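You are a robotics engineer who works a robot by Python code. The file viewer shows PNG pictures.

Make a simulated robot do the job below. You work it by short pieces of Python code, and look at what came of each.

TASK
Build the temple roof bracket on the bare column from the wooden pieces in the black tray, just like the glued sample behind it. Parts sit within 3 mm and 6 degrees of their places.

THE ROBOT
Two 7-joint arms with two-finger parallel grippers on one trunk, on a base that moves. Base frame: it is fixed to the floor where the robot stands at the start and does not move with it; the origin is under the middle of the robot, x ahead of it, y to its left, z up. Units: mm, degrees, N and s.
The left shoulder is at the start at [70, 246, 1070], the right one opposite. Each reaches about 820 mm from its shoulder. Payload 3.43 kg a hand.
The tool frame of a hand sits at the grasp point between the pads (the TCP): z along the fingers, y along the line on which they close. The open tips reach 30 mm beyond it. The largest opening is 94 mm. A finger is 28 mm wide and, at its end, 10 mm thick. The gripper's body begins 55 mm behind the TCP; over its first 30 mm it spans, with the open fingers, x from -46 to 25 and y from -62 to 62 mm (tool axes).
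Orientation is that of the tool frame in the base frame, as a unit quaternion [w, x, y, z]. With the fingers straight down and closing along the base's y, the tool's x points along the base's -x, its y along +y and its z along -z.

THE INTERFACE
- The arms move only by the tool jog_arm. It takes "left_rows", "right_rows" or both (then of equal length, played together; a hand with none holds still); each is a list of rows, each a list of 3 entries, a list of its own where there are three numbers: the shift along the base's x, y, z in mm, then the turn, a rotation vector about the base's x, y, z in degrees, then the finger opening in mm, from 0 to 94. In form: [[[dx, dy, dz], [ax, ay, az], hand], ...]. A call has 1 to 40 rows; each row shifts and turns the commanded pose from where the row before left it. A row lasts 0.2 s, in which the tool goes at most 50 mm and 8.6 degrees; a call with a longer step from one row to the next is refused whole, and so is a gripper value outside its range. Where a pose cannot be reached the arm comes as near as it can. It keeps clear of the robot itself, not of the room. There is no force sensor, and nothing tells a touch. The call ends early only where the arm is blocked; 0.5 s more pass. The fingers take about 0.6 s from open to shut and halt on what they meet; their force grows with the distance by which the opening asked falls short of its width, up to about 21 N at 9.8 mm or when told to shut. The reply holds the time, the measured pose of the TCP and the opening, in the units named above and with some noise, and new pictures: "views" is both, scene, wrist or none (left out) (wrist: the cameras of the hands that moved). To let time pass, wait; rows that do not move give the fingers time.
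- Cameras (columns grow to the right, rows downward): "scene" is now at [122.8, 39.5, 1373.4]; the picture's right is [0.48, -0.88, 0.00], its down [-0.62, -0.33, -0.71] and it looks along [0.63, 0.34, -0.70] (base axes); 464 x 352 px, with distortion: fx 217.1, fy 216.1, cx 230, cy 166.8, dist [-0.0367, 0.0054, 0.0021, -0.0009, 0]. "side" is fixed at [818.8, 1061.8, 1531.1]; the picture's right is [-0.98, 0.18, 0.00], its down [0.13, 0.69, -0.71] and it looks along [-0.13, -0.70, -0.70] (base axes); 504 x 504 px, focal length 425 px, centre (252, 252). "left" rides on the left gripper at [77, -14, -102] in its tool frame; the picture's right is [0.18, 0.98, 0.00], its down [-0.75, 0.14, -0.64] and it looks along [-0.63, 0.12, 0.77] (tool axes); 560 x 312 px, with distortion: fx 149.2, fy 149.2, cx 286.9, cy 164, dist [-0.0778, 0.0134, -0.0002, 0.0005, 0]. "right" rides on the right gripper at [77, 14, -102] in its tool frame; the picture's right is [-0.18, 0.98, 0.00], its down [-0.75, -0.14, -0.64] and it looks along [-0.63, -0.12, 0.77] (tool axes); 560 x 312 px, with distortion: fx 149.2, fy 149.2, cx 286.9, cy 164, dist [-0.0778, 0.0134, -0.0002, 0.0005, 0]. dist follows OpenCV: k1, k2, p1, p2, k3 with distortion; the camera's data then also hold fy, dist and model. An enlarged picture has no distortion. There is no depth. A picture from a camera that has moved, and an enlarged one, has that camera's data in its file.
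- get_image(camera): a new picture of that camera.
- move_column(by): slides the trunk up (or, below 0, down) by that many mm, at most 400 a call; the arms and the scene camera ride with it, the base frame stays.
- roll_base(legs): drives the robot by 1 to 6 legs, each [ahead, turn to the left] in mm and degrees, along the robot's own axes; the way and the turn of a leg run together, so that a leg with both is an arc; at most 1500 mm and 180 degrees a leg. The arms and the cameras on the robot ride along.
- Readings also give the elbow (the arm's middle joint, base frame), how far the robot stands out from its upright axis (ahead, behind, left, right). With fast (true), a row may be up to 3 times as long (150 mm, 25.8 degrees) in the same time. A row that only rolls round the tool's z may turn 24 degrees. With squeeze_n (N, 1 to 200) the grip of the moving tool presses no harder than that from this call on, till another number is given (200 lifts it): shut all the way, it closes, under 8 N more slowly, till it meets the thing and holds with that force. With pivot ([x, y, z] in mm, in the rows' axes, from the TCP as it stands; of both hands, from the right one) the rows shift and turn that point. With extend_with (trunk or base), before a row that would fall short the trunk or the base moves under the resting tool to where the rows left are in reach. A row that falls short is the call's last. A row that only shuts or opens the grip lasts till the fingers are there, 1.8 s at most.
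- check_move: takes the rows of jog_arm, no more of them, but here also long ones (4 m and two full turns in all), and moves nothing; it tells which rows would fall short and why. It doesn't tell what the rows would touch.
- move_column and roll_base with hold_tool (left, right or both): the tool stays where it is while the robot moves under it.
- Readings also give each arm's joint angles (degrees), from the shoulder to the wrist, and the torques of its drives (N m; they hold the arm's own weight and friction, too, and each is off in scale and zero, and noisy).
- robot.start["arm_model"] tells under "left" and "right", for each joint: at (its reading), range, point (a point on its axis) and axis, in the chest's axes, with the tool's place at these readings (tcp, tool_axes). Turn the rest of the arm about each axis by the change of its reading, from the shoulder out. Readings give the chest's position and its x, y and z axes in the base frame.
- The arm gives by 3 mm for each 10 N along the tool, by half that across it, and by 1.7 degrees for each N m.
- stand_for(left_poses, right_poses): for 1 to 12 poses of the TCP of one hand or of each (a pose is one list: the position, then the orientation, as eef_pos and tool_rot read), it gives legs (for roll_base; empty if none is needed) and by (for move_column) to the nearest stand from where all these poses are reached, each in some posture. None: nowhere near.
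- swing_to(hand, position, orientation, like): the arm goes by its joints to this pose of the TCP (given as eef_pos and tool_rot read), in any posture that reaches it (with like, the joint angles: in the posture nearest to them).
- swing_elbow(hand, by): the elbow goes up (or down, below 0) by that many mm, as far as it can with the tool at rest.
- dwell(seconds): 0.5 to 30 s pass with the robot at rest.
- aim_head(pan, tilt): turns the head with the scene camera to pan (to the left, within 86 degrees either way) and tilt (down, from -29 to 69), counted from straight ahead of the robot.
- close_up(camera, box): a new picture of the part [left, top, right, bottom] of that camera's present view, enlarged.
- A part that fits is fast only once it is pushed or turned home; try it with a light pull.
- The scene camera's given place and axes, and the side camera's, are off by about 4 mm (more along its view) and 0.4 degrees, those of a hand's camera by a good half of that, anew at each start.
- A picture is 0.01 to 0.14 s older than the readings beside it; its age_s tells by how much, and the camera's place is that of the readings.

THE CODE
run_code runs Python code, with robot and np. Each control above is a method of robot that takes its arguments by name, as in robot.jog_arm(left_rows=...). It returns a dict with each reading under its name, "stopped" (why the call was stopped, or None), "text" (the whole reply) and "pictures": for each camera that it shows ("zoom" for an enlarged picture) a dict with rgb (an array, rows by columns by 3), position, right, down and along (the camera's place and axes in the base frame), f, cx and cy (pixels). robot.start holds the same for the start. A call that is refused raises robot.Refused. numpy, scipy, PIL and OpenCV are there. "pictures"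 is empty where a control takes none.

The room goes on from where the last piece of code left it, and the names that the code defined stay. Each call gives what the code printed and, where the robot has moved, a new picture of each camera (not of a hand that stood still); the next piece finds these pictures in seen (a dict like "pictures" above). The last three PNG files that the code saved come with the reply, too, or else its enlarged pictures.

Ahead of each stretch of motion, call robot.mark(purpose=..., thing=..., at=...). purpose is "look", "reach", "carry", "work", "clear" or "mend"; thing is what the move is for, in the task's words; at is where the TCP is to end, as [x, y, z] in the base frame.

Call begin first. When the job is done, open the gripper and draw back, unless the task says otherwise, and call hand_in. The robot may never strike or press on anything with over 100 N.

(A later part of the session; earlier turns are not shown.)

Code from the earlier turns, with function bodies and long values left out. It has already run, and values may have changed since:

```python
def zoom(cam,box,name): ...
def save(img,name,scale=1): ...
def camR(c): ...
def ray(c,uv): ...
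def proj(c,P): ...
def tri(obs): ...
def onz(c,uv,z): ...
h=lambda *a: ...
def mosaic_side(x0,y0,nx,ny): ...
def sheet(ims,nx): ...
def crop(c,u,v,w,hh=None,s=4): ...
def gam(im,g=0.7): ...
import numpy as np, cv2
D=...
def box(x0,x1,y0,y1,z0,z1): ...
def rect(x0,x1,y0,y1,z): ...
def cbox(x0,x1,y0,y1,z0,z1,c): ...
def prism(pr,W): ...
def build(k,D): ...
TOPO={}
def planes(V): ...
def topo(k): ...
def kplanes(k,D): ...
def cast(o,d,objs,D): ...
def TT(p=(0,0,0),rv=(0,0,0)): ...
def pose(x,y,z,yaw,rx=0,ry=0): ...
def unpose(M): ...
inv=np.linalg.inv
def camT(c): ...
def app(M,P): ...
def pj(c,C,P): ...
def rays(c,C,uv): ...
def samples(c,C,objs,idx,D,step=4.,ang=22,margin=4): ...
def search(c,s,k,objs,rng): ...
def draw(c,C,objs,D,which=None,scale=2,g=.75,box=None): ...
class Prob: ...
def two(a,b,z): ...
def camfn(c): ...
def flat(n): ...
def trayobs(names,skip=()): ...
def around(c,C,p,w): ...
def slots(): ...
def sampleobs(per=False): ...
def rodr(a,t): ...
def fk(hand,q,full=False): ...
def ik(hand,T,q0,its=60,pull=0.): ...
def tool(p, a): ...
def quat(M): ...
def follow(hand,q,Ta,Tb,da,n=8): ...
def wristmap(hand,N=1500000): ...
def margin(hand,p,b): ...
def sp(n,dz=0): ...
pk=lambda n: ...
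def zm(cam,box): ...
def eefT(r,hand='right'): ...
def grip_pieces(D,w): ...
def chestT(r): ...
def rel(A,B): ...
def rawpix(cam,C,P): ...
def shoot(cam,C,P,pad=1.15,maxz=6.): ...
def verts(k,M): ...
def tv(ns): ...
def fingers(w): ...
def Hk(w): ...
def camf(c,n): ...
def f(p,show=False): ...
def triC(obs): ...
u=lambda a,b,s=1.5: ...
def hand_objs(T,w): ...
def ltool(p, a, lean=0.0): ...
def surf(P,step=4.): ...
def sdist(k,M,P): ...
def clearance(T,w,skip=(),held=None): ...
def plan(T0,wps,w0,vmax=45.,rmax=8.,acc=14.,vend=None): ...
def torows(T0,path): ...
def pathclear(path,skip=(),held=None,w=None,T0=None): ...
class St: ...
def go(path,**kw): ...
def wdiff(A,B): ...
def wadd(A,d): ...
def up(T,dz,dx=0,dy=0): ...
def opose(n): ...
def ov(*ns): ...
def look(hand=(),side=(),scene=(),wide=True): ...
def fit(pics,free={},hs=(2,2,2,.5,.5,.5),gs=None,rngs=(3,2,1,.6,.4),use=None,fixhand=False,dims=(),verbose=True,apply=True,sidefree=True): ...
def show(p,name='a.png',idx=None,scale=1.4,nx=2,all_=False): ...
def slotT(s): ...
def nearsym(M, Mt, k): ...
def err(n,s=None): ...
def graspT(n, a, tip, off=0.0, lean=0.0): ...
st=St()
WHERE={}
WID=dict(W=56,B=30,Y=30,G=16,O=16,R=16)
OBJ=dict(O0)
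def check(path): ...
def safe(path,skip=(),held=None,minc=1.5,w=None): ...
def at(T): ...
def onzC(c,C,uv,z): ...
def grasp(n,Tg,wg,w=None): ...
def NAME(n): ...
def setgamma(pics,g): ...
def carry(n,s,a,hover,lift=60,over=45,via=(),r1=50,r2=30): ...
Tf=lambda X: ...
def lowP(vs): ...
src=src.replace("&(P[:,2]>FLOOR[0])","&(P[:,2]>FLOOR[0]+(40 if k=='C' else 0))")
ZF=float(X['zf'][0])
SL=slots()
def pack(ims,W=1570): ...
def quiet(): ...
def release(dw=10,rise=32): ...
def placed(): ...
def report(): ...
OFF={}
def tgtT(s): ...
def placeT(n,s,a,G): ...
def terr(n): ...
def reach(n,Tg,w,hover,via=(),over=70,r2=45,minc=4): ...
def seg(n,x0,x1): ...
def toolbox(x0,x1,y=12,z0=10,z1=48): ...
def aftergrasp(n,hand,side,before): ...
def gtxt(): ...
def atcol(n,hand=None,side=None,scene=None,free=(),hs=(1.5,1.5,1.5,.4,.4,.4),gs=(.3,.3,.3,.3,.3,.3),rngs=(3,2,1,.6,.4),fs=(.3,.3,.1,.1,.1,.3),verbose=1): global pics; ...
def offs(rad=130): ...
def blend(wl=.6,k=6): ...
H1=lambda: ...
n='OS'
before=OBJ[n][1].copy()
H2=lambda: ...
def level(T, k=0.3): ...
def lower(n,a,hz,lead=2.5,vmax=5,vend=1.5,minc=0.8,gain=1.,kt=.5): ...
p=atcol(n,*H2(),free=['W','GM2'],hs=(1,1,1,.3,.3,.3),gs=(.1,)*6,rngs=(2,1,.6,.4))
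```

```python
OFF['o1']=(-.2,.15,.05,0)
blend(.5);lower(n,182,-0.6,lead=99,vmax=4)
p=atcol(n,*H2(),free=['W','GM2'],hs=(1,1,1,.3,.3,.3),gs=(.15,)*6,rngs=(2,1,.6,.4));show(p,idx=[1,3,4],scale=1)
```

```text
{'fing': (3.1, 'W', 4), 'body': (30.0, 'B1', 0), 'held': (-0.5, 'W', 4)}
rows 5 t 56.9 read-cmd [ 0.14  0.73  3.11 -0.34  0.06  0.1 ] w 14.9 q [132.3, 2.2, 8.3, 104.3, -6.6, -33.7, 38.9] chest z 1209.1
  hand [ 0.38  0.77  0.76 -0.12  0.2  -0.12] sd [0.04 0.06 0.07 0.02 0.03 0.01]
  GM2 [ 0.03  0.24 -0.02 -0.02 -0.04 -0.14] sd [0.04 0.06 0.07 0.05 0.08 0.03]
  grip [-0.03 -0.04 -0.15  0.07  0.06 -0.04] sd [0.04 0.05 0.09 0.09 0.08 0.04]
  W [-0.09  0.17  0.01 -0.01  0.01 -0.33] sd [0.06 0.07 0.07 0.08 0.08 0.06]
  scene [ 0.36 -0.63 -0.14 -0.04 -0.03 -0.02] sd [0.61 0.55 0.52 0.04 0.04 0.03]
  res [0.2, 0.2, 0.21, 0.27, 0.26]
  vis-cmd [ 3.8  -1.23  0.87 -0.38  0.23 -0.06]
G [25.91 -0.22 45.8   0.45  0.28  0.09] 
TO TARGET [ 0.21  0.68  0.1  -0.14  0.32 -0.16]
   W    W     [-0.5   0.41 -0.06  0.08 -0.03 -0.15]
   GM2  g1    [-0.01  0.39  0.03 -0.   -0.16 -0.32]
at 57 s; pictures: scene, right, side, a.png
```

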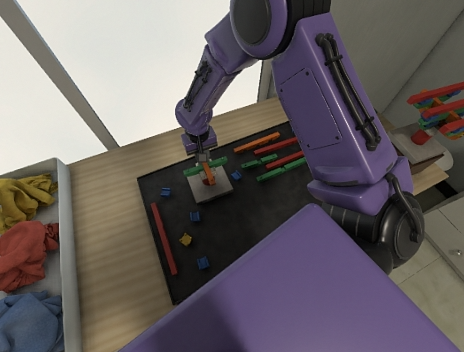

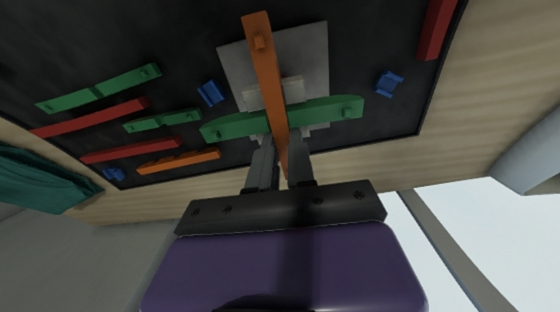

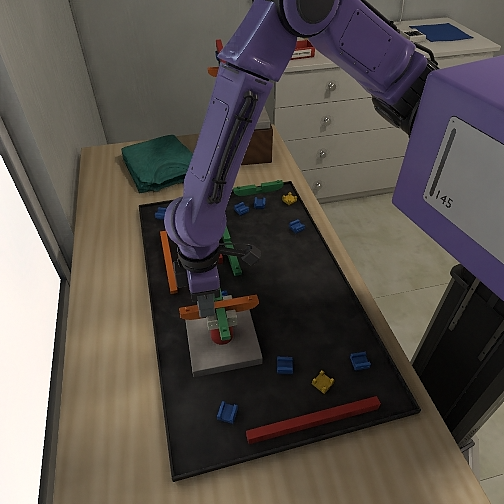

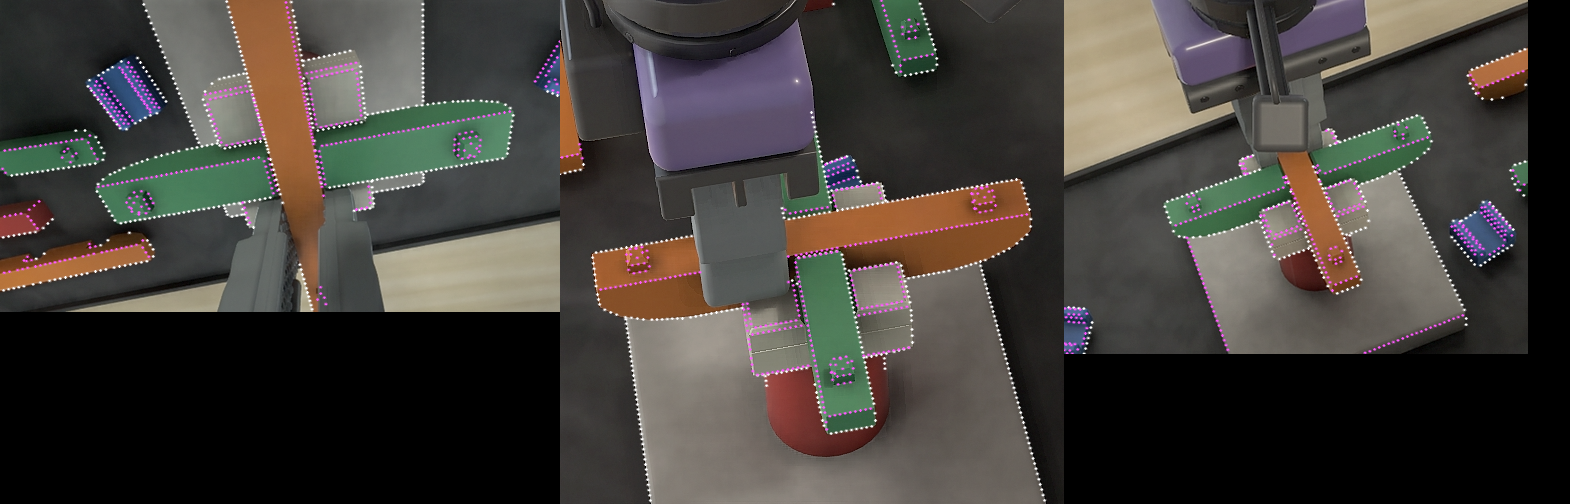

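```python
release(10,24)
p=atcol(n,[toolbox(-20,55,65,40,75),toolbox(45,105,12,38,55)],[ov(n,'W','GM2')],[ov(n,'W','GM2')],free=['W','GM2',n],fs=(.5,.5,.3,.3,.3,.5))
assert np.abs(err(n)).max()<1.2
n='B5';Tg=graspT(n,285,7.5,0,20)
def along(T,d): return T@TT((0,0,-d))
path=plan(st.T,[(ltool((800,470,ZF+160),235,8),42,40),(up(Tg,105,0,-22),42,35),(up(Tg,24,0,-3),42,0)],st.w,vend=9)
safe(path,minc=8)
robot.mark(purpose='reach',thing=NAME(n),at=at(Tg));go(path)
pics=look(hand=[ov(n)],side=[ov(n,'W')],scene=[ov(n,'P')])
p=fit(pics,hs=(2,2,2,.5,.5,.5),free={n:(1,1,.02,.02,.02,1)},rngs=(4,3,2,1,.6,.4),verbose=2);show(p,all_=True,scale=1.3)
print(wdiff(st.T,graspT(n,285,7.5,0,20)))
```

```text
{'fing': (3.9, 'GM2', 0), 'body': (30.0, 'B1', 0)}
rows 5 t 58.6 read-cmd [ 0.44 -0.27  1.71  0.12 -0.16 -0.01] w 26.1 q [136.3, 3.2, 8.6, 106.1, -5.6, -35.9, 39.0] chest z 1209.1
  hand [-0.43 -0.69 -0.38  0.46 -0.21  0.  ] sd [0.06 0.08 0.07 0.02 0.03 0.01]
  GM2 [ 0.04  0.05  0.05  0.   -0.   -0.  ] sd [0.05 0.07 0.09 0.07 0.12 0.03]
  OS [-0.01 -0.05 -0.19 -0.12 -0.32 -0.04] sd [0.05 0.08 0.1  0.13 0.07 0.05]
  W [-0.01  0.04 -0.01 -0.01  0.08 -0.  ] sd [0.07 0.12 0.11 0.15 0.12 0.07]
  scene [-0.1  -0.77 -0.43 -0.05  0.02 -0.01] sd [0.63 0.55 0.51 0.04 0.05 0.03]
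  res [0.21, 0.21, 0.22, 0.29, 0.23]
  vis-cmd [ 3.38 -1.91  0.49  0.08  0.02 -0.05]
   W    W     [-0.51  0.45 -0.07  0.08  0.05 -0.15]
   GM2  g1    [ 0.03  0.44  0.08  0.   -0.16 -0.33]
   OS   o1    [ 0.    0.78 -0.04 -0.28  0.01 -0.2 ]
19 {'fing': (8.1, 'B5', 18), 'body': (17.1, 'GM2', 18)} every row is in reach
rows 19 t 62.8 read-cmd [ 1.46 -0.97  2.06  0.02 -0.06 -0.04] w 42.0 q [115.4, 57.3, 19.9, 105.6, -47.4, -36.2, -67.5] chest z 1212.0
  hand [ 0.72  0.82 -1.62  0.31  0.17  0.03] sd [0.21 0.19 0.16 0.12 0.17 0.34]
  B5 [-0.01 -0.13 -0.   -0.   -0.   -0.17] sd [0.15 0.11 0.02 0.02 0.02 0.34]
  scene [-0.   -0.42 -0.86 -0.02  0.02 -0.01] sd [0.72 0.77 0.67 0.06 0.06 0.04]
  v 0 right B5:85/0.22 P:38/1.16
  v 1 right B5:389/0.32 P:20/2.13
  v 2 side GL:27/0.17 GS:11/0.14 GM2:307/0.16 OS:375/0.28 R1:11/0.32 B5:43/0.31 W:315/0.49 C:8/1.63 P:114/0.55
  v 3 scene GS:11/0.23 GM2:204/0.17 OS:138/0.12 B5:94/0.25 W:158/0.41 P:142/0.68
  vis-cmd [ 4.1  -1.1  -1.12  0.27  0.25  0.01]
[ -0.764   2.046 -22.385  -0.309  -0.165  -0.199]
at 63 s; pictures: scene, right, side, a.png
```

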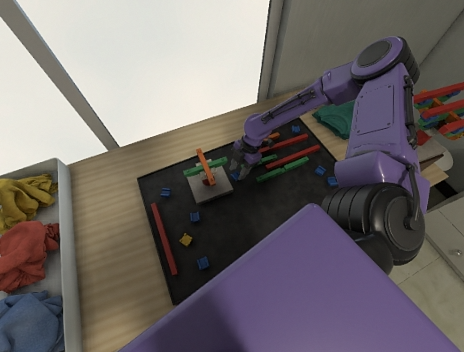

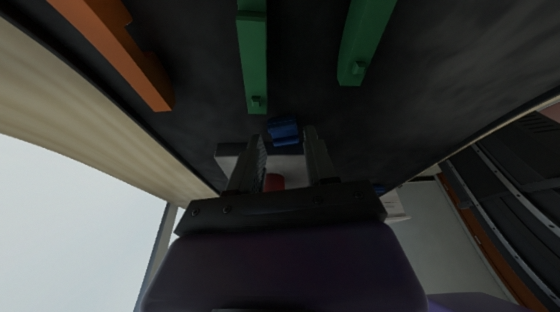

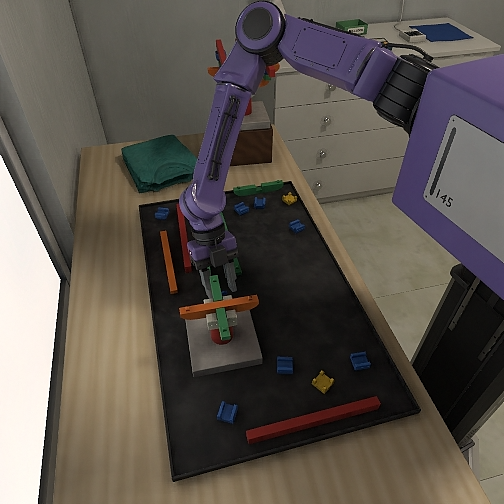

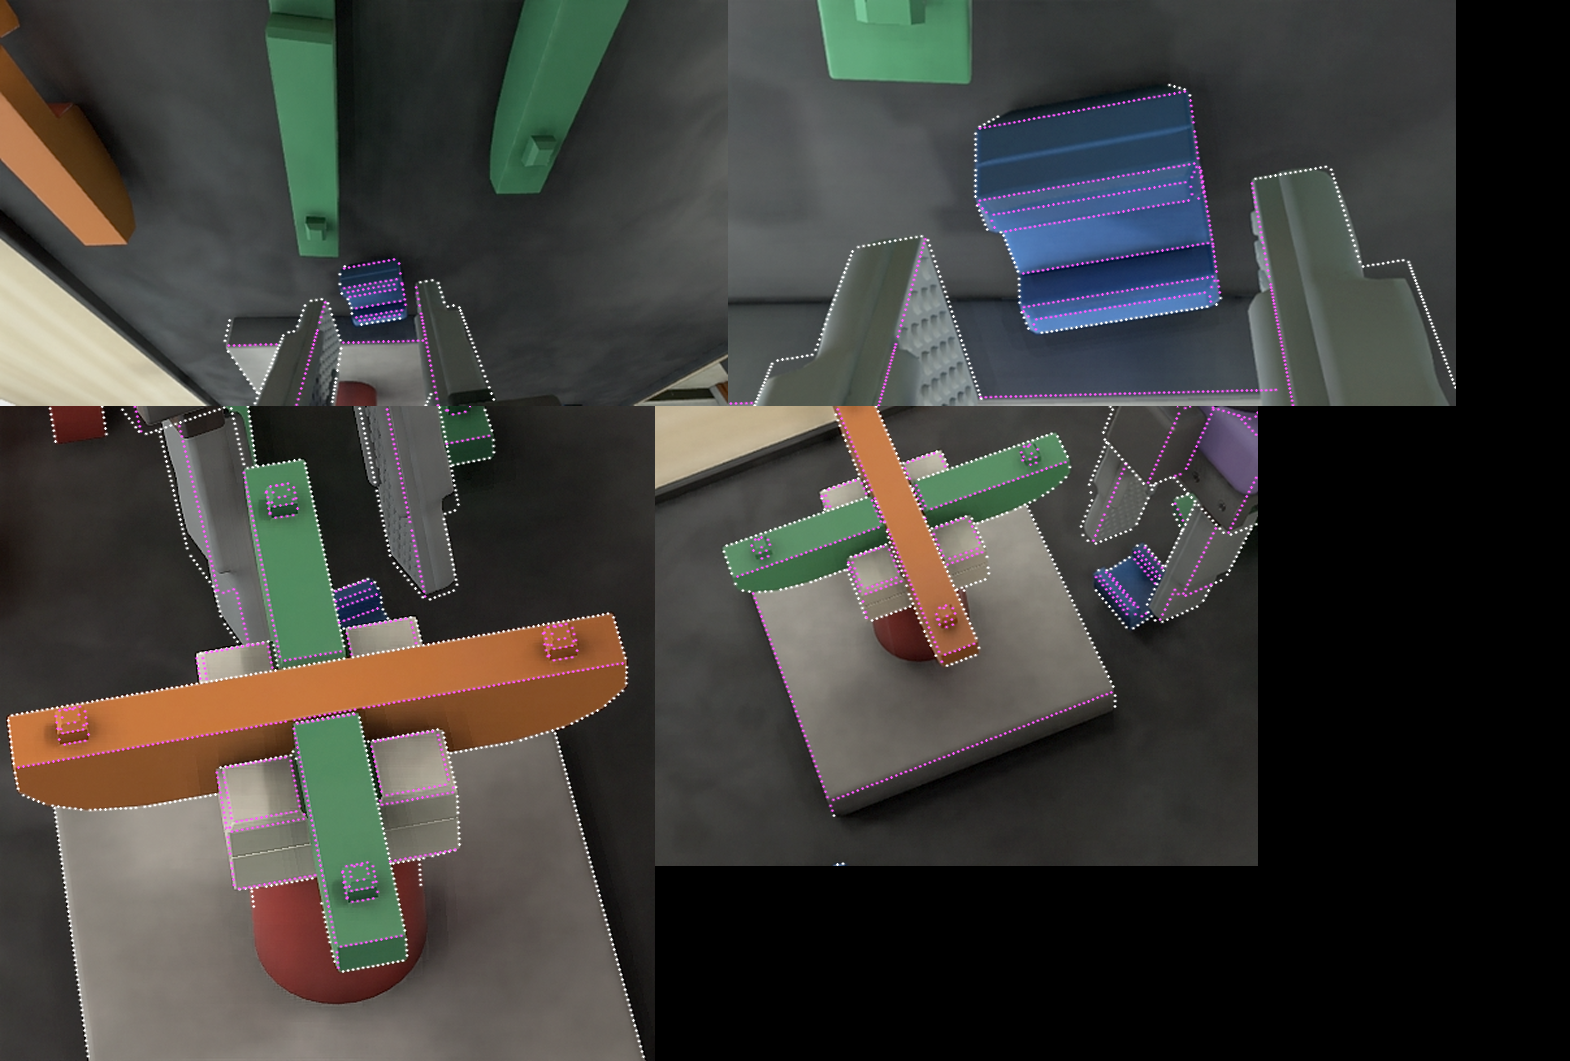

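```python
a=src.index("def samples(");b=src.index("    ok=(u[:,0]>margin)")
new='''def samples(c,C,objs,idx,D,step=4.,ang=22,margin=4):
    k,M=objs[idx];V=app(M,np.concatenate(build(k,D)));ed=topo(k);Hh,Ww=c['rgb'].shape[:2]
    Q=(V-C[:3,3])@C[:3,:3];f=c['f']
    F=np.c_[Q[:,2]-10,Q[:,0]*f+c['cx']*Q[:,2],(Ww-c['cx'])*Q[:,2]-Q[:,0]*f,Q[:,1]*f+c['cy']*Q[:,2],(Hh-c['cy'])*Q[:,2]-Q[:,1]*f]
    if (F.max(0)<0).any(): return None
    ei=[];ts=[];tgs=[]
    for e,(i,j) in enumerate(ed):
        A,B=F[i],F[j]
        if ((A<0)&(B<0)).any():continue
        t0=max([0]+list(A[A<0]/(A-B)[A<0]));t1=min([1]+list(A[B<0]/(A-B)[B<0]))
        if t1<=t0:continue
        qa=Q[i]+t0*(Q[j]-Q[i]);qb=Q[i]+t1*(Q[j]-Q[i]);d=(qb[:2]/qb[2]-qa[:2]/qa[2])*f;L=np.hypot(*d);n=int((L-3)/step)
        if n<1:
            if k=='C' and L>2.5:n=1
            else: continue
        t=(np.arange(n)+.5)/n
        if L>8:t=(1.5+t*(L-3))/L
        t=t/qb[2]/((1-t)/qa[2]+t/qb[2])
        ei+=[e]*n;ts+=list(t0+t*(t1-t0));tgs+=[d/L]*n
    if not ei:return None
    ei=np.array(ei);t=np.array(ts)[:,None];i,j=ed[ei].T;tg=np.array(tgs)
    P=V[i]*(1-t)+V[j]*t;u=pj(c,C,P);nr=np.c_[-tg[:,1],tg[:,0]]
'''
src=src[:a]+new+src[b:];open('vis2.py','w').write(src);Dk=dict(D);exec(src);D.clear();D.update(Dk)
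p=fit(pics,hs=(1,1,1,.4,.4,.4),free={n:(1,1,.02,.02,.02,1)},rngs=(2,1,.6,.4),verbose=2)
def onpeg(s,sup):
    k,x,y,z,a=SL[s];Ci=inv(OBJ['C'][1]);M=Ci@OBJ[sup][1];pp=D['p_'+OBJ[sup][0]]
    c=min([app(M,np.array([sg*pp,0,D['H']])) for sg in(1,-1)],key=lambda q:np.hypot(q[0]-x,q[1]-y))
    OFF[s]=(c[0]-x,c[1]-y,c[2]-z,err(sup)[5]);print('target',s,np.round(OFF[s],2))
before=OBJ[n][1].copy()
grasp(n,graspT(n,285,8,0,20),24.5)
p=aftergrasp(n,[ov(n)],[ov(n,'W')],before);show(p,idx=[1],scale=2)
onpeg('b1-','GM2')
Tp=placeT(n,'b1-',182,st.G);WHERE[n]='b1-'
path=plan(st.T,[(up(st.T,135,0,-25),st.w,25),(up(Tp,38),st.w,20),(up(Tp,10),st.w,0)],st.w,vmax=42,acc=11,vend=7)
print(len(path),pathclear(path,held=(n,st.G),w=st.wr),check(path))
```

```text
hand [-0.2  -0.43  1.04 -0.48 -0.28 -0.01] sd [0.05 0.07 0.07 0.06 0.05 0.05]
  B5 [-0.03  0.24  0.01 -0.   -0.    0.12] sd [0.06 0.07 0.02 0.02 0.02 0.13]
  scene [ 0.42 -0.62 -0.59 -0.04 -0.02  0.01] sd [0.7  0.74 0.65 0.06 0.05 0.04]
  v 0 right GL:123/0.36 GS:146/0.44 OL:97/0.23 B5:83/0.26 P:40/1.52
  v 1 right GS:83/0.48 B5:388/0.45
  v 2 side GL:26/0.18 GS:10/0.14 GM2:307/0.16 OS:375/0.28 R1:10/0.34 B5:43/0.37 W:316/0.49 C:7/1.60 P:113/0.55
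  v 3 scene GS:11/0.13 GM2:203/0.18 OS:138/0.14 B5:95/0.36 W:158/0.40 P:144/0.81
  vis-cmd [ 3.9  -1.53 -0.09 -0.21 -0.02 -0.  ]
5 {'fing': (3.2, 'tray', 4), 'body': (14.6, 'GM2', 2)} every row is in reach
rows 6 t 64.6 read-cmd [ 2.23  0.41  3.17  0.    0.03 -0.01] w 29.7 q [109.4, 55.5, 22.8, 102.5, -46.3, -33.8, -69.9] chest z 1212.0
  hand [ 0.38  0.55  0.98  0.21  0.26 -0.05] sd [0.04 0.05 0.08 0.08 0.05 0.04]
  grip [-0.05  0.45 -0.67 -0.2  -0.34  0.22] sd [0.07 0.1  0.07 0.1  0.17 0.17]
  res [0.28, 0.42, 0.3]
  vis-cmd [ 4.28 -0.98  0.89  0.01  0.24 -0.05]
G [ 3.39 -0.05 37.99 -0.38 19.81 -0.16] moved [0.39 0.27 0.35 0.32 0.64 0.17]
target b1- [-0.38  0.44  0.08 -0.33]
22 {'fing': (10.0, 'tray', 0), 'body': (14.8, 'GM2', 0), 'held': (4.1, 'GM2', 21)} every row is in reach
at 65 s; pictures: scene, right, side, a.png
```

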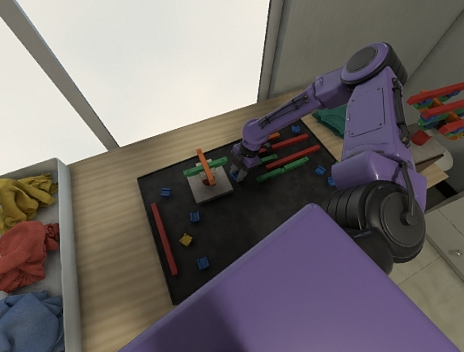

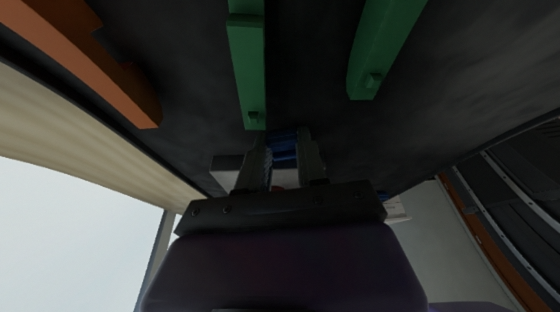

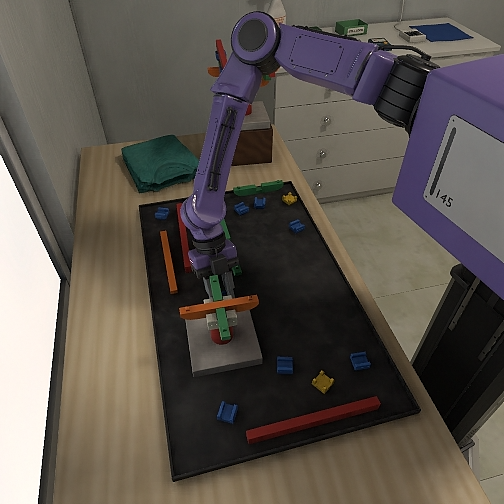

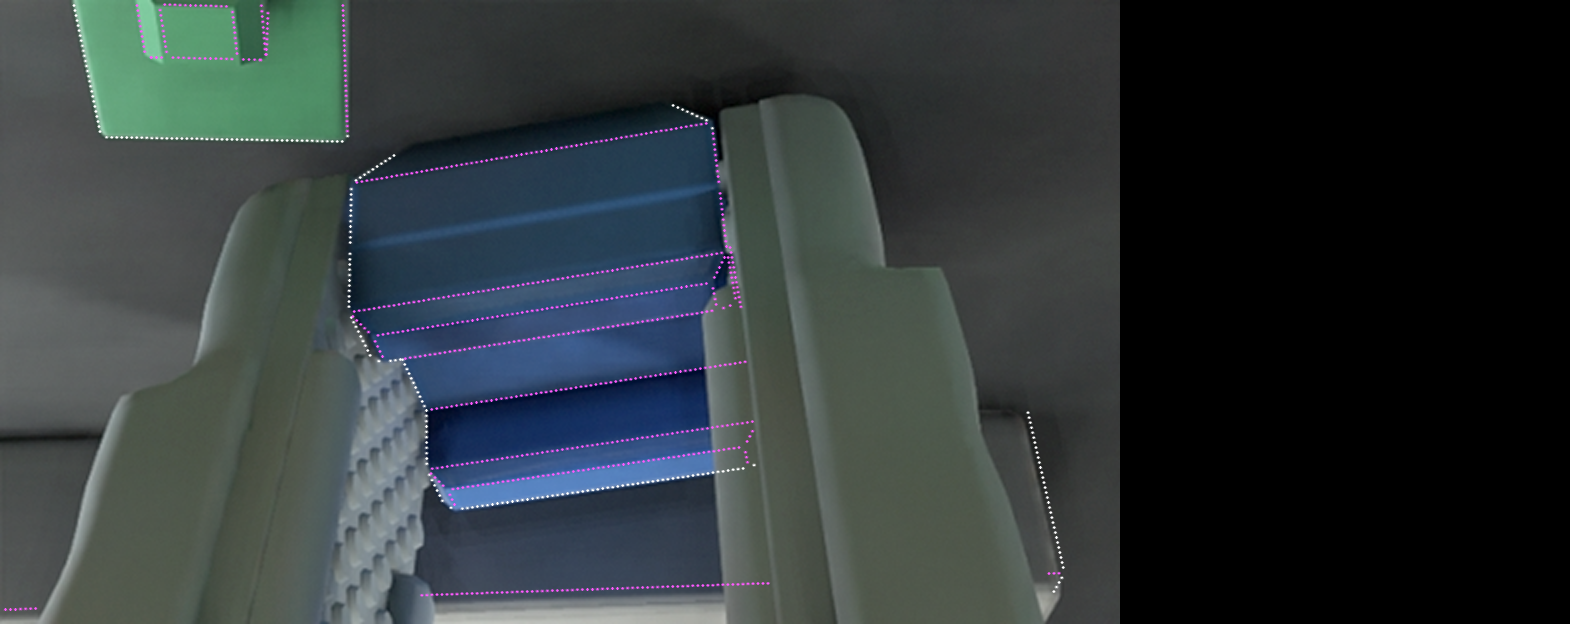

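```python
def fingers(w):
    P=[]
    for s in(1,-1):
        P.append(box(-14,14,s*w/2,s*(w/2+10),5,30));P.append(box(-14,14,s*w/2,s*(w/2+15),-55,5))
        for t in(1,-1):P.append(box(t*10.5,t*14,s*(w/2-2.2),s*w/2,-50,16.5))
    return P
TOPO={k:v for k,v in TOPO.items() if k[0]!='H'}
robot.mark(purpose='carry',thing=NAME(n),at=at(Tp));go(path)
T1=['W','GM2','OS']
HB=lambda sup:([ov(n),np.r_[ov(n),ov('W')]],[np.r_[ov(n),ov('W')]],[np.r_[ov(n),ov('W')]])
p=atcol(n,*HB('GM2'),free=T1,hs=(2.5,2.5,2.5,.5,.5,.5),rngs=(4,3,2,1,.6,.4),verbose=2,fs=(.2,.2,.05,.05,.05,.2));show(p)
```

```text
rows 22 t 69.6 read-cmd [ 0.15  0.45  1.18  0.2   0.06 -0.03] w 29.7 q [146.0, -8.2, -1.0, 130.3, -15.9, 3.7, 32.5] chest z 1208.5
  hand [-0.64 -1.34 -0.8  -0.06  0.16  0.04] sd [0.06 0.05 0.06 0.02 0.03 0.02]
  GM2 [-0.07 -0.   -0.04  0.02  0.   -0.05] sd [0.04 0.05 0.04 0.04 0.05 0.03]
  OS [ 0.07  0.   -0.01  0.02 -0.06  0.06] sd [0.04 0.04 0.04 0.05 0.03 0.02]
  grip [ 0.01  0.18 -0.03  0.39 -0.08 -0.01] sd [0.07 0.08 0.06 0.1  0.17 0.18]
  W [ 0.09 -0.03  0.07 -0.01 -0.01 -0.02] sd [0.04 0.04 0.04 0.04 0.05 0.06]
  scene [ 0.36 -0.11 -0.47 -0.   -0.02  0.01] sd [0.71 0.63 0.66 0.05 0.05 0.04]
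  v 0 right GL:93/0.13 GS:101/0.13 GM2:141/0.22 OL:69/0.17 OS:165/0.21 R1:85/0.11 R2:54/0.13 B1:35/0.40 B5:80/0.20 B8:68/0.40 W:99/0.52 P:101/0.69
  v 1 right GM2:132/0.55 OL:73/0.24 OS:49/0.39 B5:297/0.51 W:29/0.94
  v 2 right GS:49/0.12 GM2:257/0.29 OL:58/0.06 OS:228/0.33 B5:151/0.26 B8:14/0.40 W:189/0.47 P:52/0.68
  v 3 side GL:69/0.30 GS:89/0.19 GM2:223/0.23 OS:376/0.27 R1:56/0.12 B5:69/0.29 W:320/0.46 C:7/1.60 P:72/0.55
  v 4 scene GS:43/0.15 GM2:167/0.20 OL:23/0.17 OS:176/0.14 B5:44/0.32 W:153/0.42 P:82/0.63
  vis-cmd [ 3.64 -2.32  0.09  0.17  0.1  -0.01]
G [ 3.57 -0.04 37.96 -0.45 20.19 -0.14] 
TO TARGET [-0.98 -1.33  9.15  0.03  0.55  0.03]
   W    W     [-0.42  0.41  0.    0.06  0.04 -0.17]
   GM2  g1    [-0.04  0.44  0.04  0.02 -0.16 -0.38]
   OS   o1    [ 0.07  0.78 -0.06 -0.26 -0.04 -0.14]
at 70 s; pictures: scene, right, side, a.png
```

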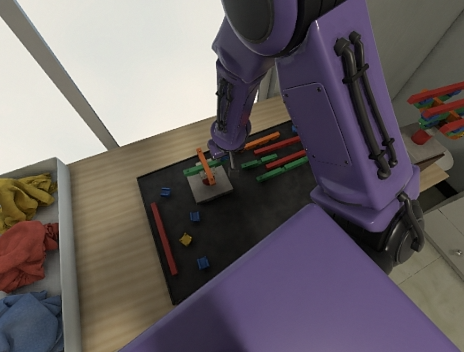

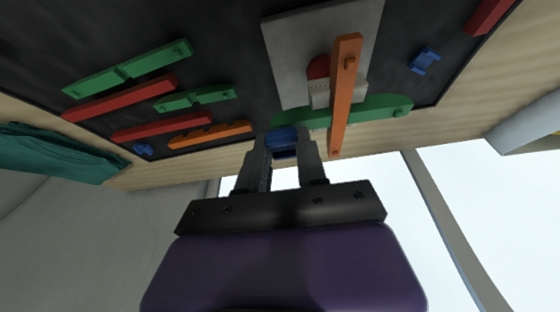

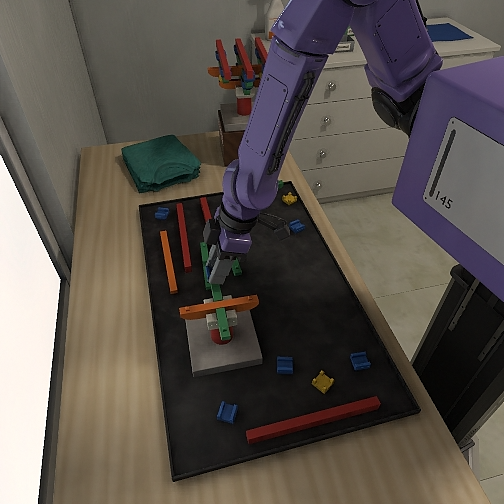

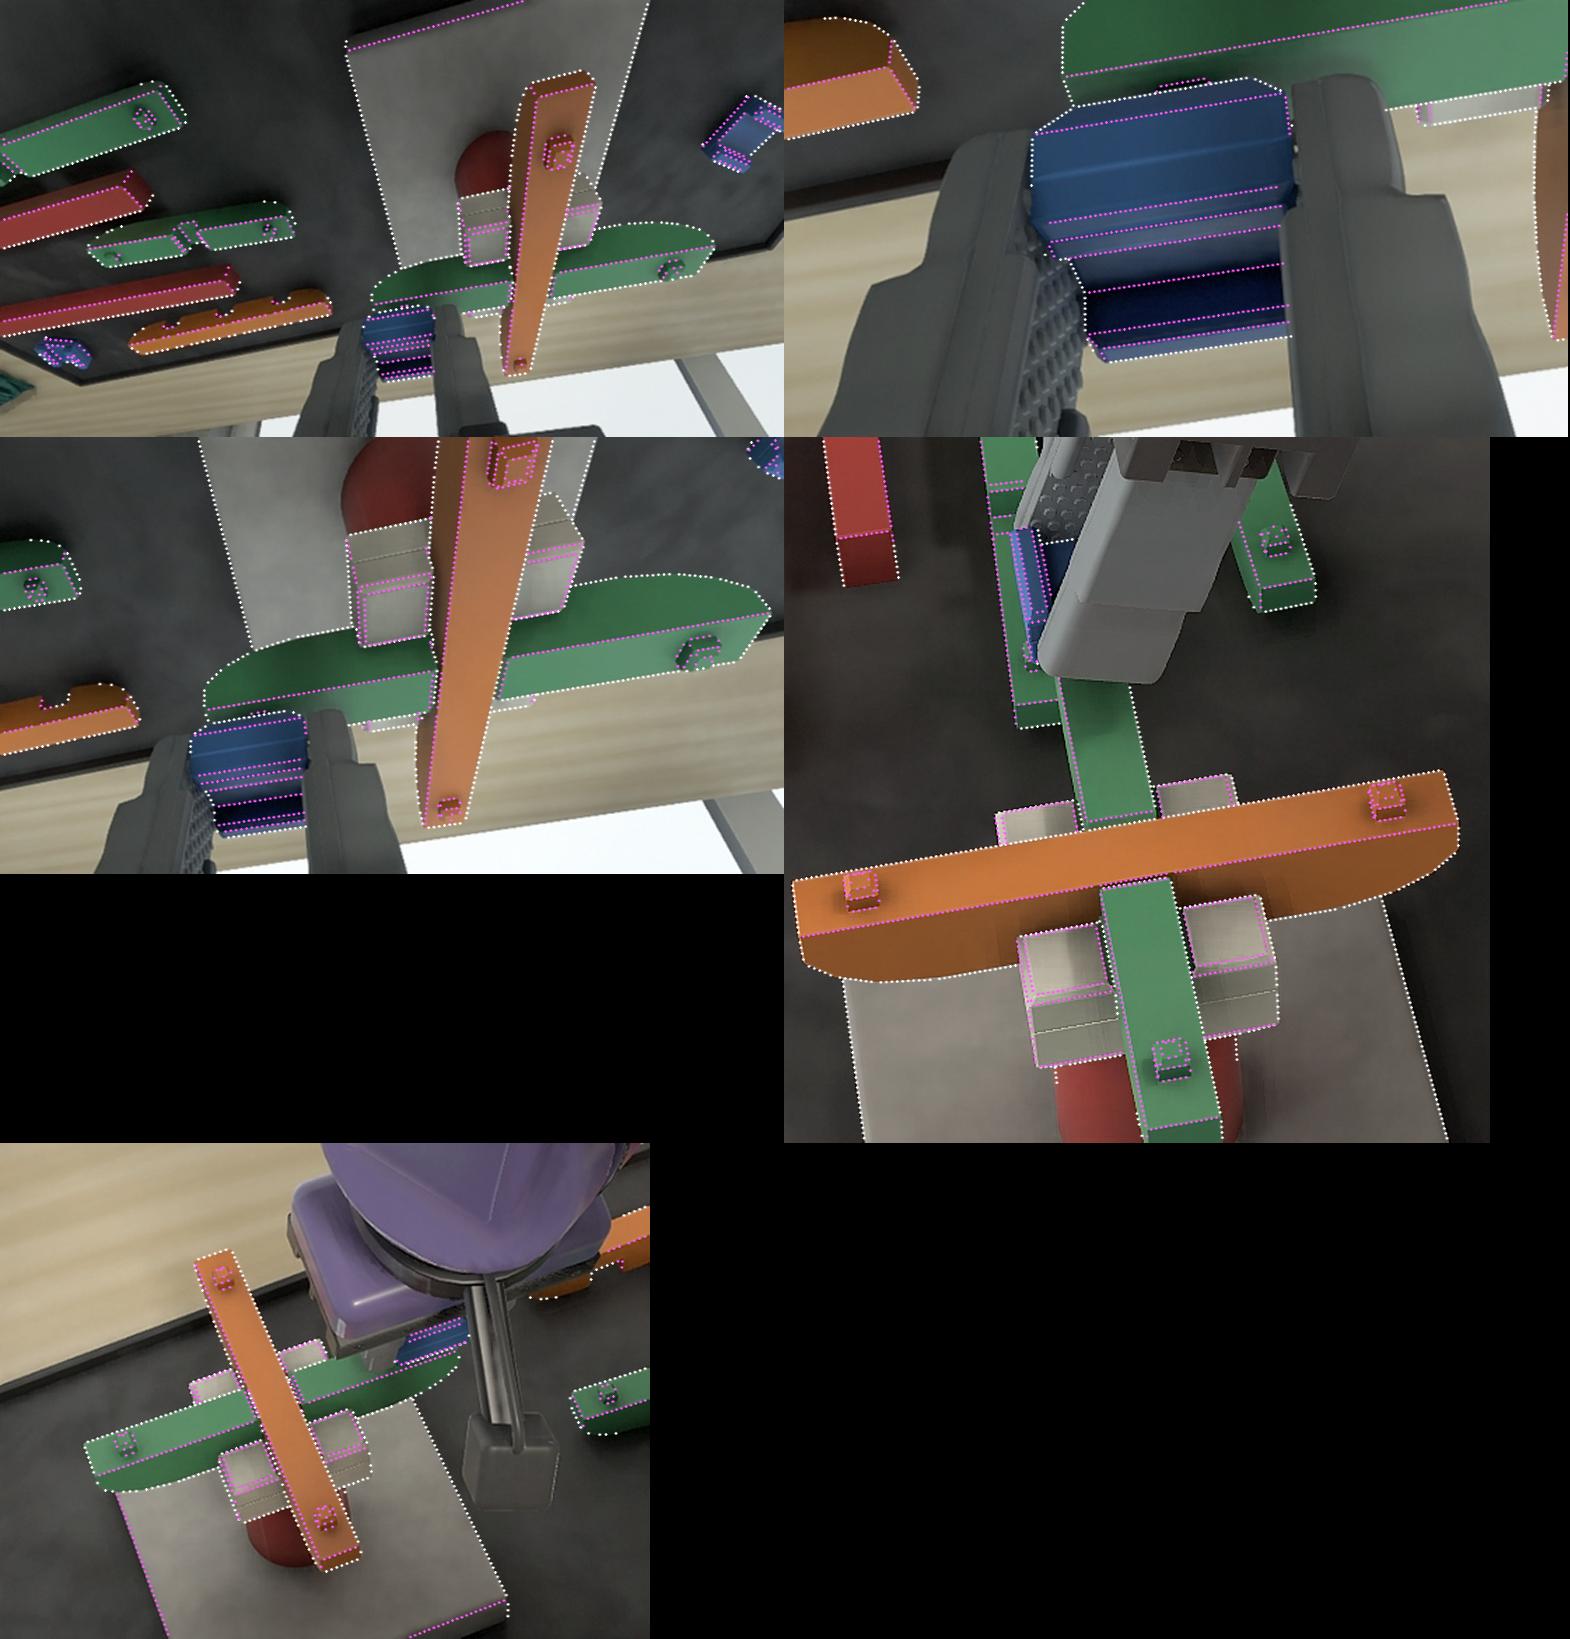

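```python
onpeg('b1-','GM2')
lower(n,182,5.6,lead=1.5,vmax=3,gain=.8)
p=atcol(n,*HB('GM2'),free=T1,hs=(1,1,1,.3,.3,.3),gs=(.1,)*6,rngs=(2,1,.6,.4),fs=(.2,.2,.1,.1,.1,.2));quiet()
```

```text
target b1- [-0.51  0.43  0.01 -0.38]
{'fing': (9.4, 'GM2', 2), 'body': (30.0, 'B1', 0), 'held': (-0.3, 'GM2', 2)}
rows 3 t 70.4 read-cmd [-0.32 -0.05  2.43 -0.04 -0.14  0.12] w 29.7 q [145.3, -9.2, -0.9, 130.1, -15.7, 4.8, 32.6] chest z 1208.5
  hand [-0.01  0.21  0.24 -0.17 -0.14  0.04] sd [0.06 0.06 0.07 0.02 0.03 0.02]
  GM2 [ 0.03 -0.01 -0.02 -0.    0.02  0.04] sd [0.05 0.05 0.06 0.05 0.08 0.04]
  OS [ 0.03  0.02 -0.01  0.05 -0.04  0.01] sd [0.04 0.05 0.06 0.08 0.04 0.02]
  grip [-0.05 -0.06 -0.04  0.07 -0.01  0.01] sd [0.05 0.06 0.04 0.07 0.09 0.09]
  W [ 0.    0.02  0.07 -0.01 -0.04  0.02] sd [0.05 0.06 0.06 0.07 0.07 0.06]
  scene [ 0.38 -0.15 -0.65 -0.   -0.03  0.  ] sd [0.73 0.68 0.68 0.05 0.06 0.04]
  res [0.22, 0.53, 0.32, 0.29, 0.24]
  vis-cmd [ 3.63 -2.11  0.33 -0.   -0.04  0.03]
G [ 3.53 -0.08 38.02 -0.46 20.26 -0.16] 
TO TARGET [-0.03 -0.2   5.83 -0.16  0.21  0.07]
   W    W     [-0.41  0.43  0.07  0.06 -0.   -0.15]
   GM2  g1    [-0.02  0.42  0.02  0.02 -0.14 -0.34]
   OS   o1    [ 0.1   0.8  -0.06 -0.21 -0.09 -0.13]
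at 70 s; pictures: scene, right, side, a.png
```

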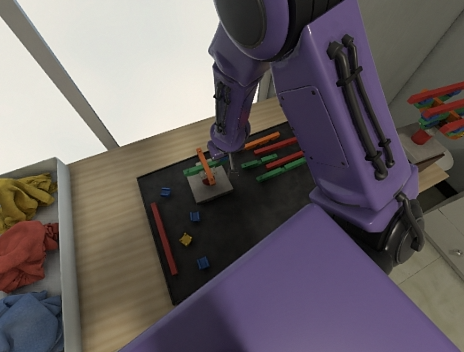

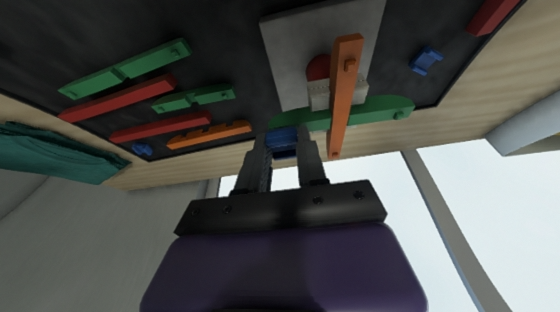

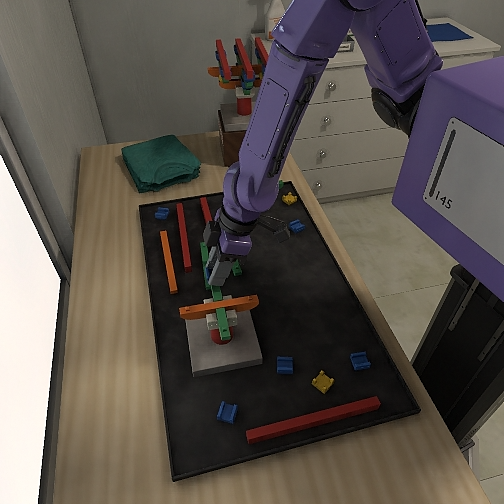

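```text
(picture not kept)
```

```python
lower(n,182,0.0,lead=99,vmax=3,gain=.5,kt=.3)
p=atcol(n,*HB('GM2'),free=T1,hs=(1,1,1,.3,.3,.3),gs=(.1,)*6,rngs=(2,1,.6,.4),fs=(.3,.3,.2,.3,.3,.3));show(p,idx=[1,2,3],scale=1.3)
```

```text
{'fing': (4.3, 'GM2', 3), 'body': (30.0, 'B1', 0), 'held': (-2.4, 'GM2', 1)}
rows 4 t 71.3 read-cmd [ 1.71 -1.33  2.37 -0.09 -0.08  0.15] w 29.7 q [144.1, -9.6, -1.1, 129.7, -15.7, 5.8, 32.4] chest z 1208.5
  hand [ 0.46 -0.27  0.57 -0.01 -0.02  0.06] sd [0.06 0.08 0.09 0.02 0.03 0.02]
  GM2 [-0.02  0.02  0.    0.04  0.06  0.12] sd [0.05 0.07 0.09 0.05 0.11 0.04]
  OS [-0.    0.06  0.01  0.13 -0.02  0.  ] sd [0.05 0.07 0.08 0.12 0.04 0.03]
  grip [ 0.01  0.01 -0.    0.03  0.01  0.01] sd [0.05 0.06 0.04 0.07 0.08 0.09]
  W [-0.05 -0.03 -0.06 -0.02  0.02 -0.04] sd [0.08 0.09 0.09 0.11 0.12 0.07]
  scene [ 0.55 -0.2  -0.71 -0.01 -0.03 -0.  ] sd [0.75 0.7  0.69 0.05 0.06 0.04]
  res [0.21, 0.38, 0.31, 0.27, 0.23]
  vis-cmd [ 4.09 -2.38  0.9  -0.02 -0.05  0.1 ]
G [ 3.54 -0.07 38.02 -0.46 20.29 -0.17] 
TO TARGET [ 0.43 -0.38  0.57 -0.13  0.16  0.11]
   W    W     [-0.46  0.4   0.01  0.03  0.02 -0.19]
   GM2  g1    [-0.03  0.45  0.02  0.07 -0.09 -0.22]
   OS   o1    [ 0.1   0.86 -0.05 -0.08 -0.11 -0.13]
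at 71 s; pictures: scene, right, side, a.png
```

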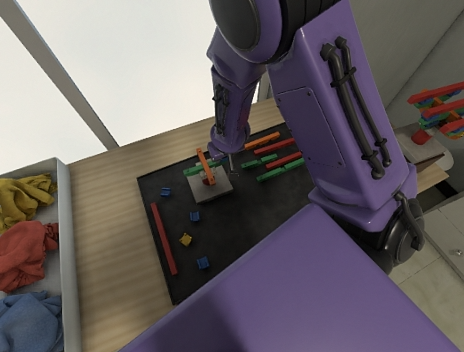

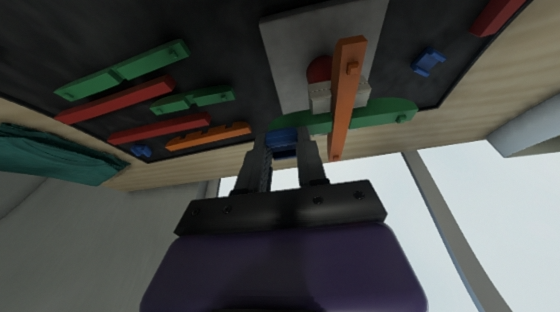

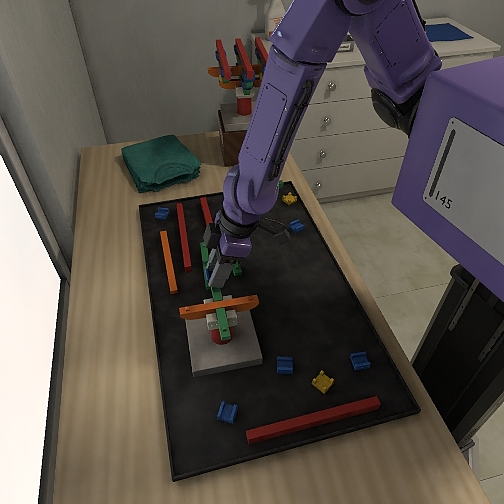

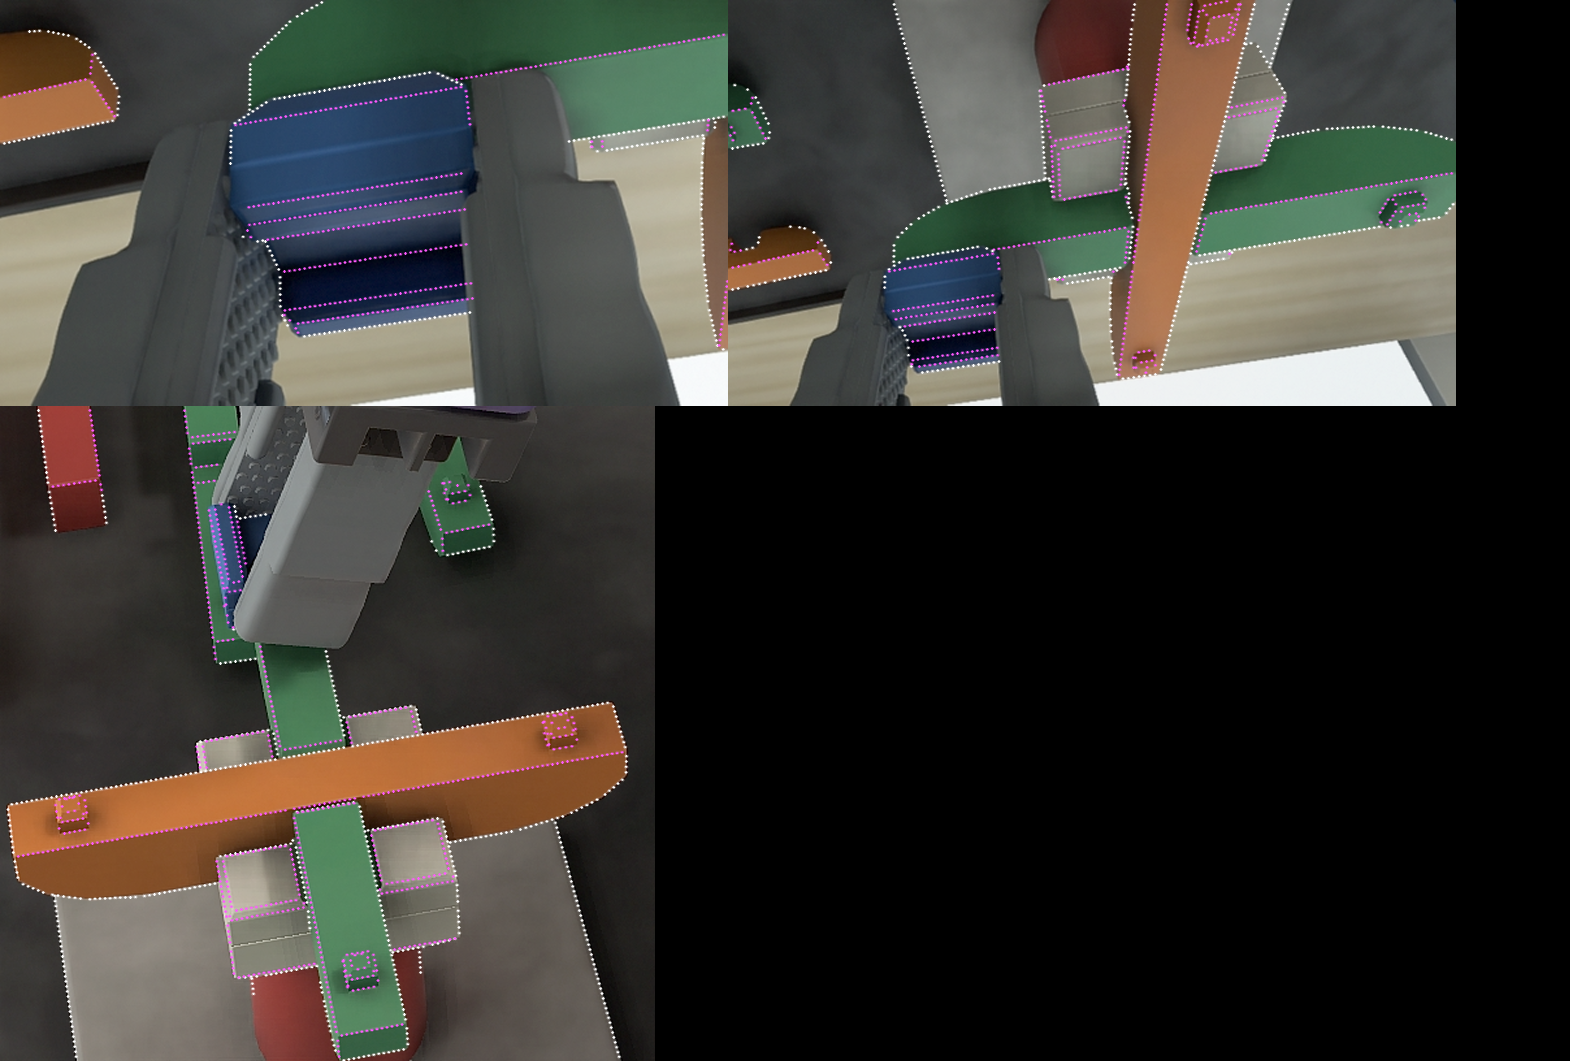

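```python
def release(dw=10,rise=32,dz=0.):
    n=st.held;OBJ[n]=(OBJ[n][0],up(opose(n),-dz));st.held=None;w=WID[n[0]]+dw;T=up(st.T,-dz)
    path=([(T,st.w),(T,st.w)] if dz>0.05 else [])+[(T,w)]+plan(T,[(up(T,rise),w,0)],w,vmax=16,acc=6,vend=12)
    c=pathclear([(M,w) for M,_ in path]);print(c);assert c['fing'][0]>1 and c['body'][0]>3
    robot.mark(purpose='clear',thing=NAME(n),at=at(path[-1][0]))
    go(path);st.G=None
release(10,28,0.55)
p=atcol(n,*HB('GM2'),free=T1+[n],fs=(.5,.5,.4,.4,.4,.6))
assert np.abs(err(n)).max()<1.5
n='B8';Tg=graspT(n,244,6)
path=plan(st.T,[(ltool((793,600,ZF+185),212,10),42,60),(up(Tg,150,0,12),42,40),(up(Tg,24),42,0)],st.w,vend=9)
safe(path,minc=7)
robot.mark(purpose='reach',thing=NAME(n),at=at(Tg));go(path)
def athover(n,hand,side,verbose=1):
    global pics
    pics=look(hand=hand,side=side)
    return fit(pics,hs=(2,2,2,.5,.5,.5),free={n:(1,1,.02,.02,.02,1)},rngs=(4,3,2,1,.6,.4),verbose=verbose)
p=athover(n,[ov(n)],[ov(n)],2);show(p,all_=True,scale=1)
print(wdiff(st.T,graspT(n,244,6)))
```

```text
{'fing': (4.2, 'GM2', 0), 'body': (30.0, 'B1', 0)}
rows 7 t 73.2 read-cmd [ 0.21 -1.03  0.22 -0.09 -0.08  0.15] w 39.6 q [149.7, -7.8, -0.5, 131.4, -15.2, 1.2, 32.7] chest z 1208.5
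  hand [-0.74 -0.41 -1.51 -0.02 -0.    0.01] sd [0.07 0.09 0.11 0.02 0.03 0.02]
  GM2 [ 0.04  0.08 -0.    0.03 -0.07  0.09] sd [0.05 0.08 0.1  0.06 0.11 0.04]
  OS [-0.03  0.02  0.01  0.07  0.05  0.01] sd [0.05 0.08 0.1  0.12 0.04 0.03]
  B5 [-0.39  0.76  0.23  0.04  0.34  0.11] sd [0.07 0.1  0.11 0.17 0.12 0.12]
  W [ 0.09 -0.04 -0.02 -0.07 -0.15 -0.07] sd [0.07 0.1  0.1  0.11 0.1  0.06]
  scene [ 0.27 -0.31 -0.65 -0.02 -0.01  0.  ] sd [0.71 0.62 0.63 0.05 0.05 0.04]
  res [0.19, 0.35, 0.29, 0.26, 0.24]
  vis-cmd [ 3.35 -2.79 -0.6  -0.04 -0.05  0.1 ]
   W    W     [-0.37  0.35 -0.01 -0.04 -0.13 -0.26]
   GM2  g1    [ 0.01  0.52  0.02  0.1  -0.16 -0.13]
   OS   o1    [ 0.07  0.88 -0.04 -0.01 -0.06 -0.12]
   B5   b1-   [-0.44  0.83  0.27 -0.08  0.49 -0.15]
15 {'fing': (9.3, 'B5', 0), 'body': (29.9, 'GM2', 14)} every row is in reach
rows 15 t 76.5 read-cmd [ 0.08 -0.65  0.75 -0.05 -0.08  0.28] w 41.1 q [107.3, -8.2, 24.8, 77.3, -25.8, -43.1, 8.2] chest z 1208.2
  hand [ 0.41  0.8  -0.97 -0.07  0.06  0.07] sd [0.09 0.04 0.13 0.09 0.05 0.05]
  B8 [-0.07 -0.05 -0.    0.   -0.   -0.11] sd [0.04 0.04 0.02 0.02 0.02 0.09]
  v 0 right GM2:49/0.41 R3:111/0.11 B8:98/0.33 P:85/0.79
  v 1 right R3:4/0.06 B8:420/0.40
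  v 2 side R3:88/0.16 B8:167/0.25
  vis-cmd [ 3.75 -1.99 -1.57 -0.02  0.04  0.18]
[ -0.478  -0.855 -23.032   0.069  -0.064  -0.176]
at 77 s; pictures: scene, right, side, a.png
```

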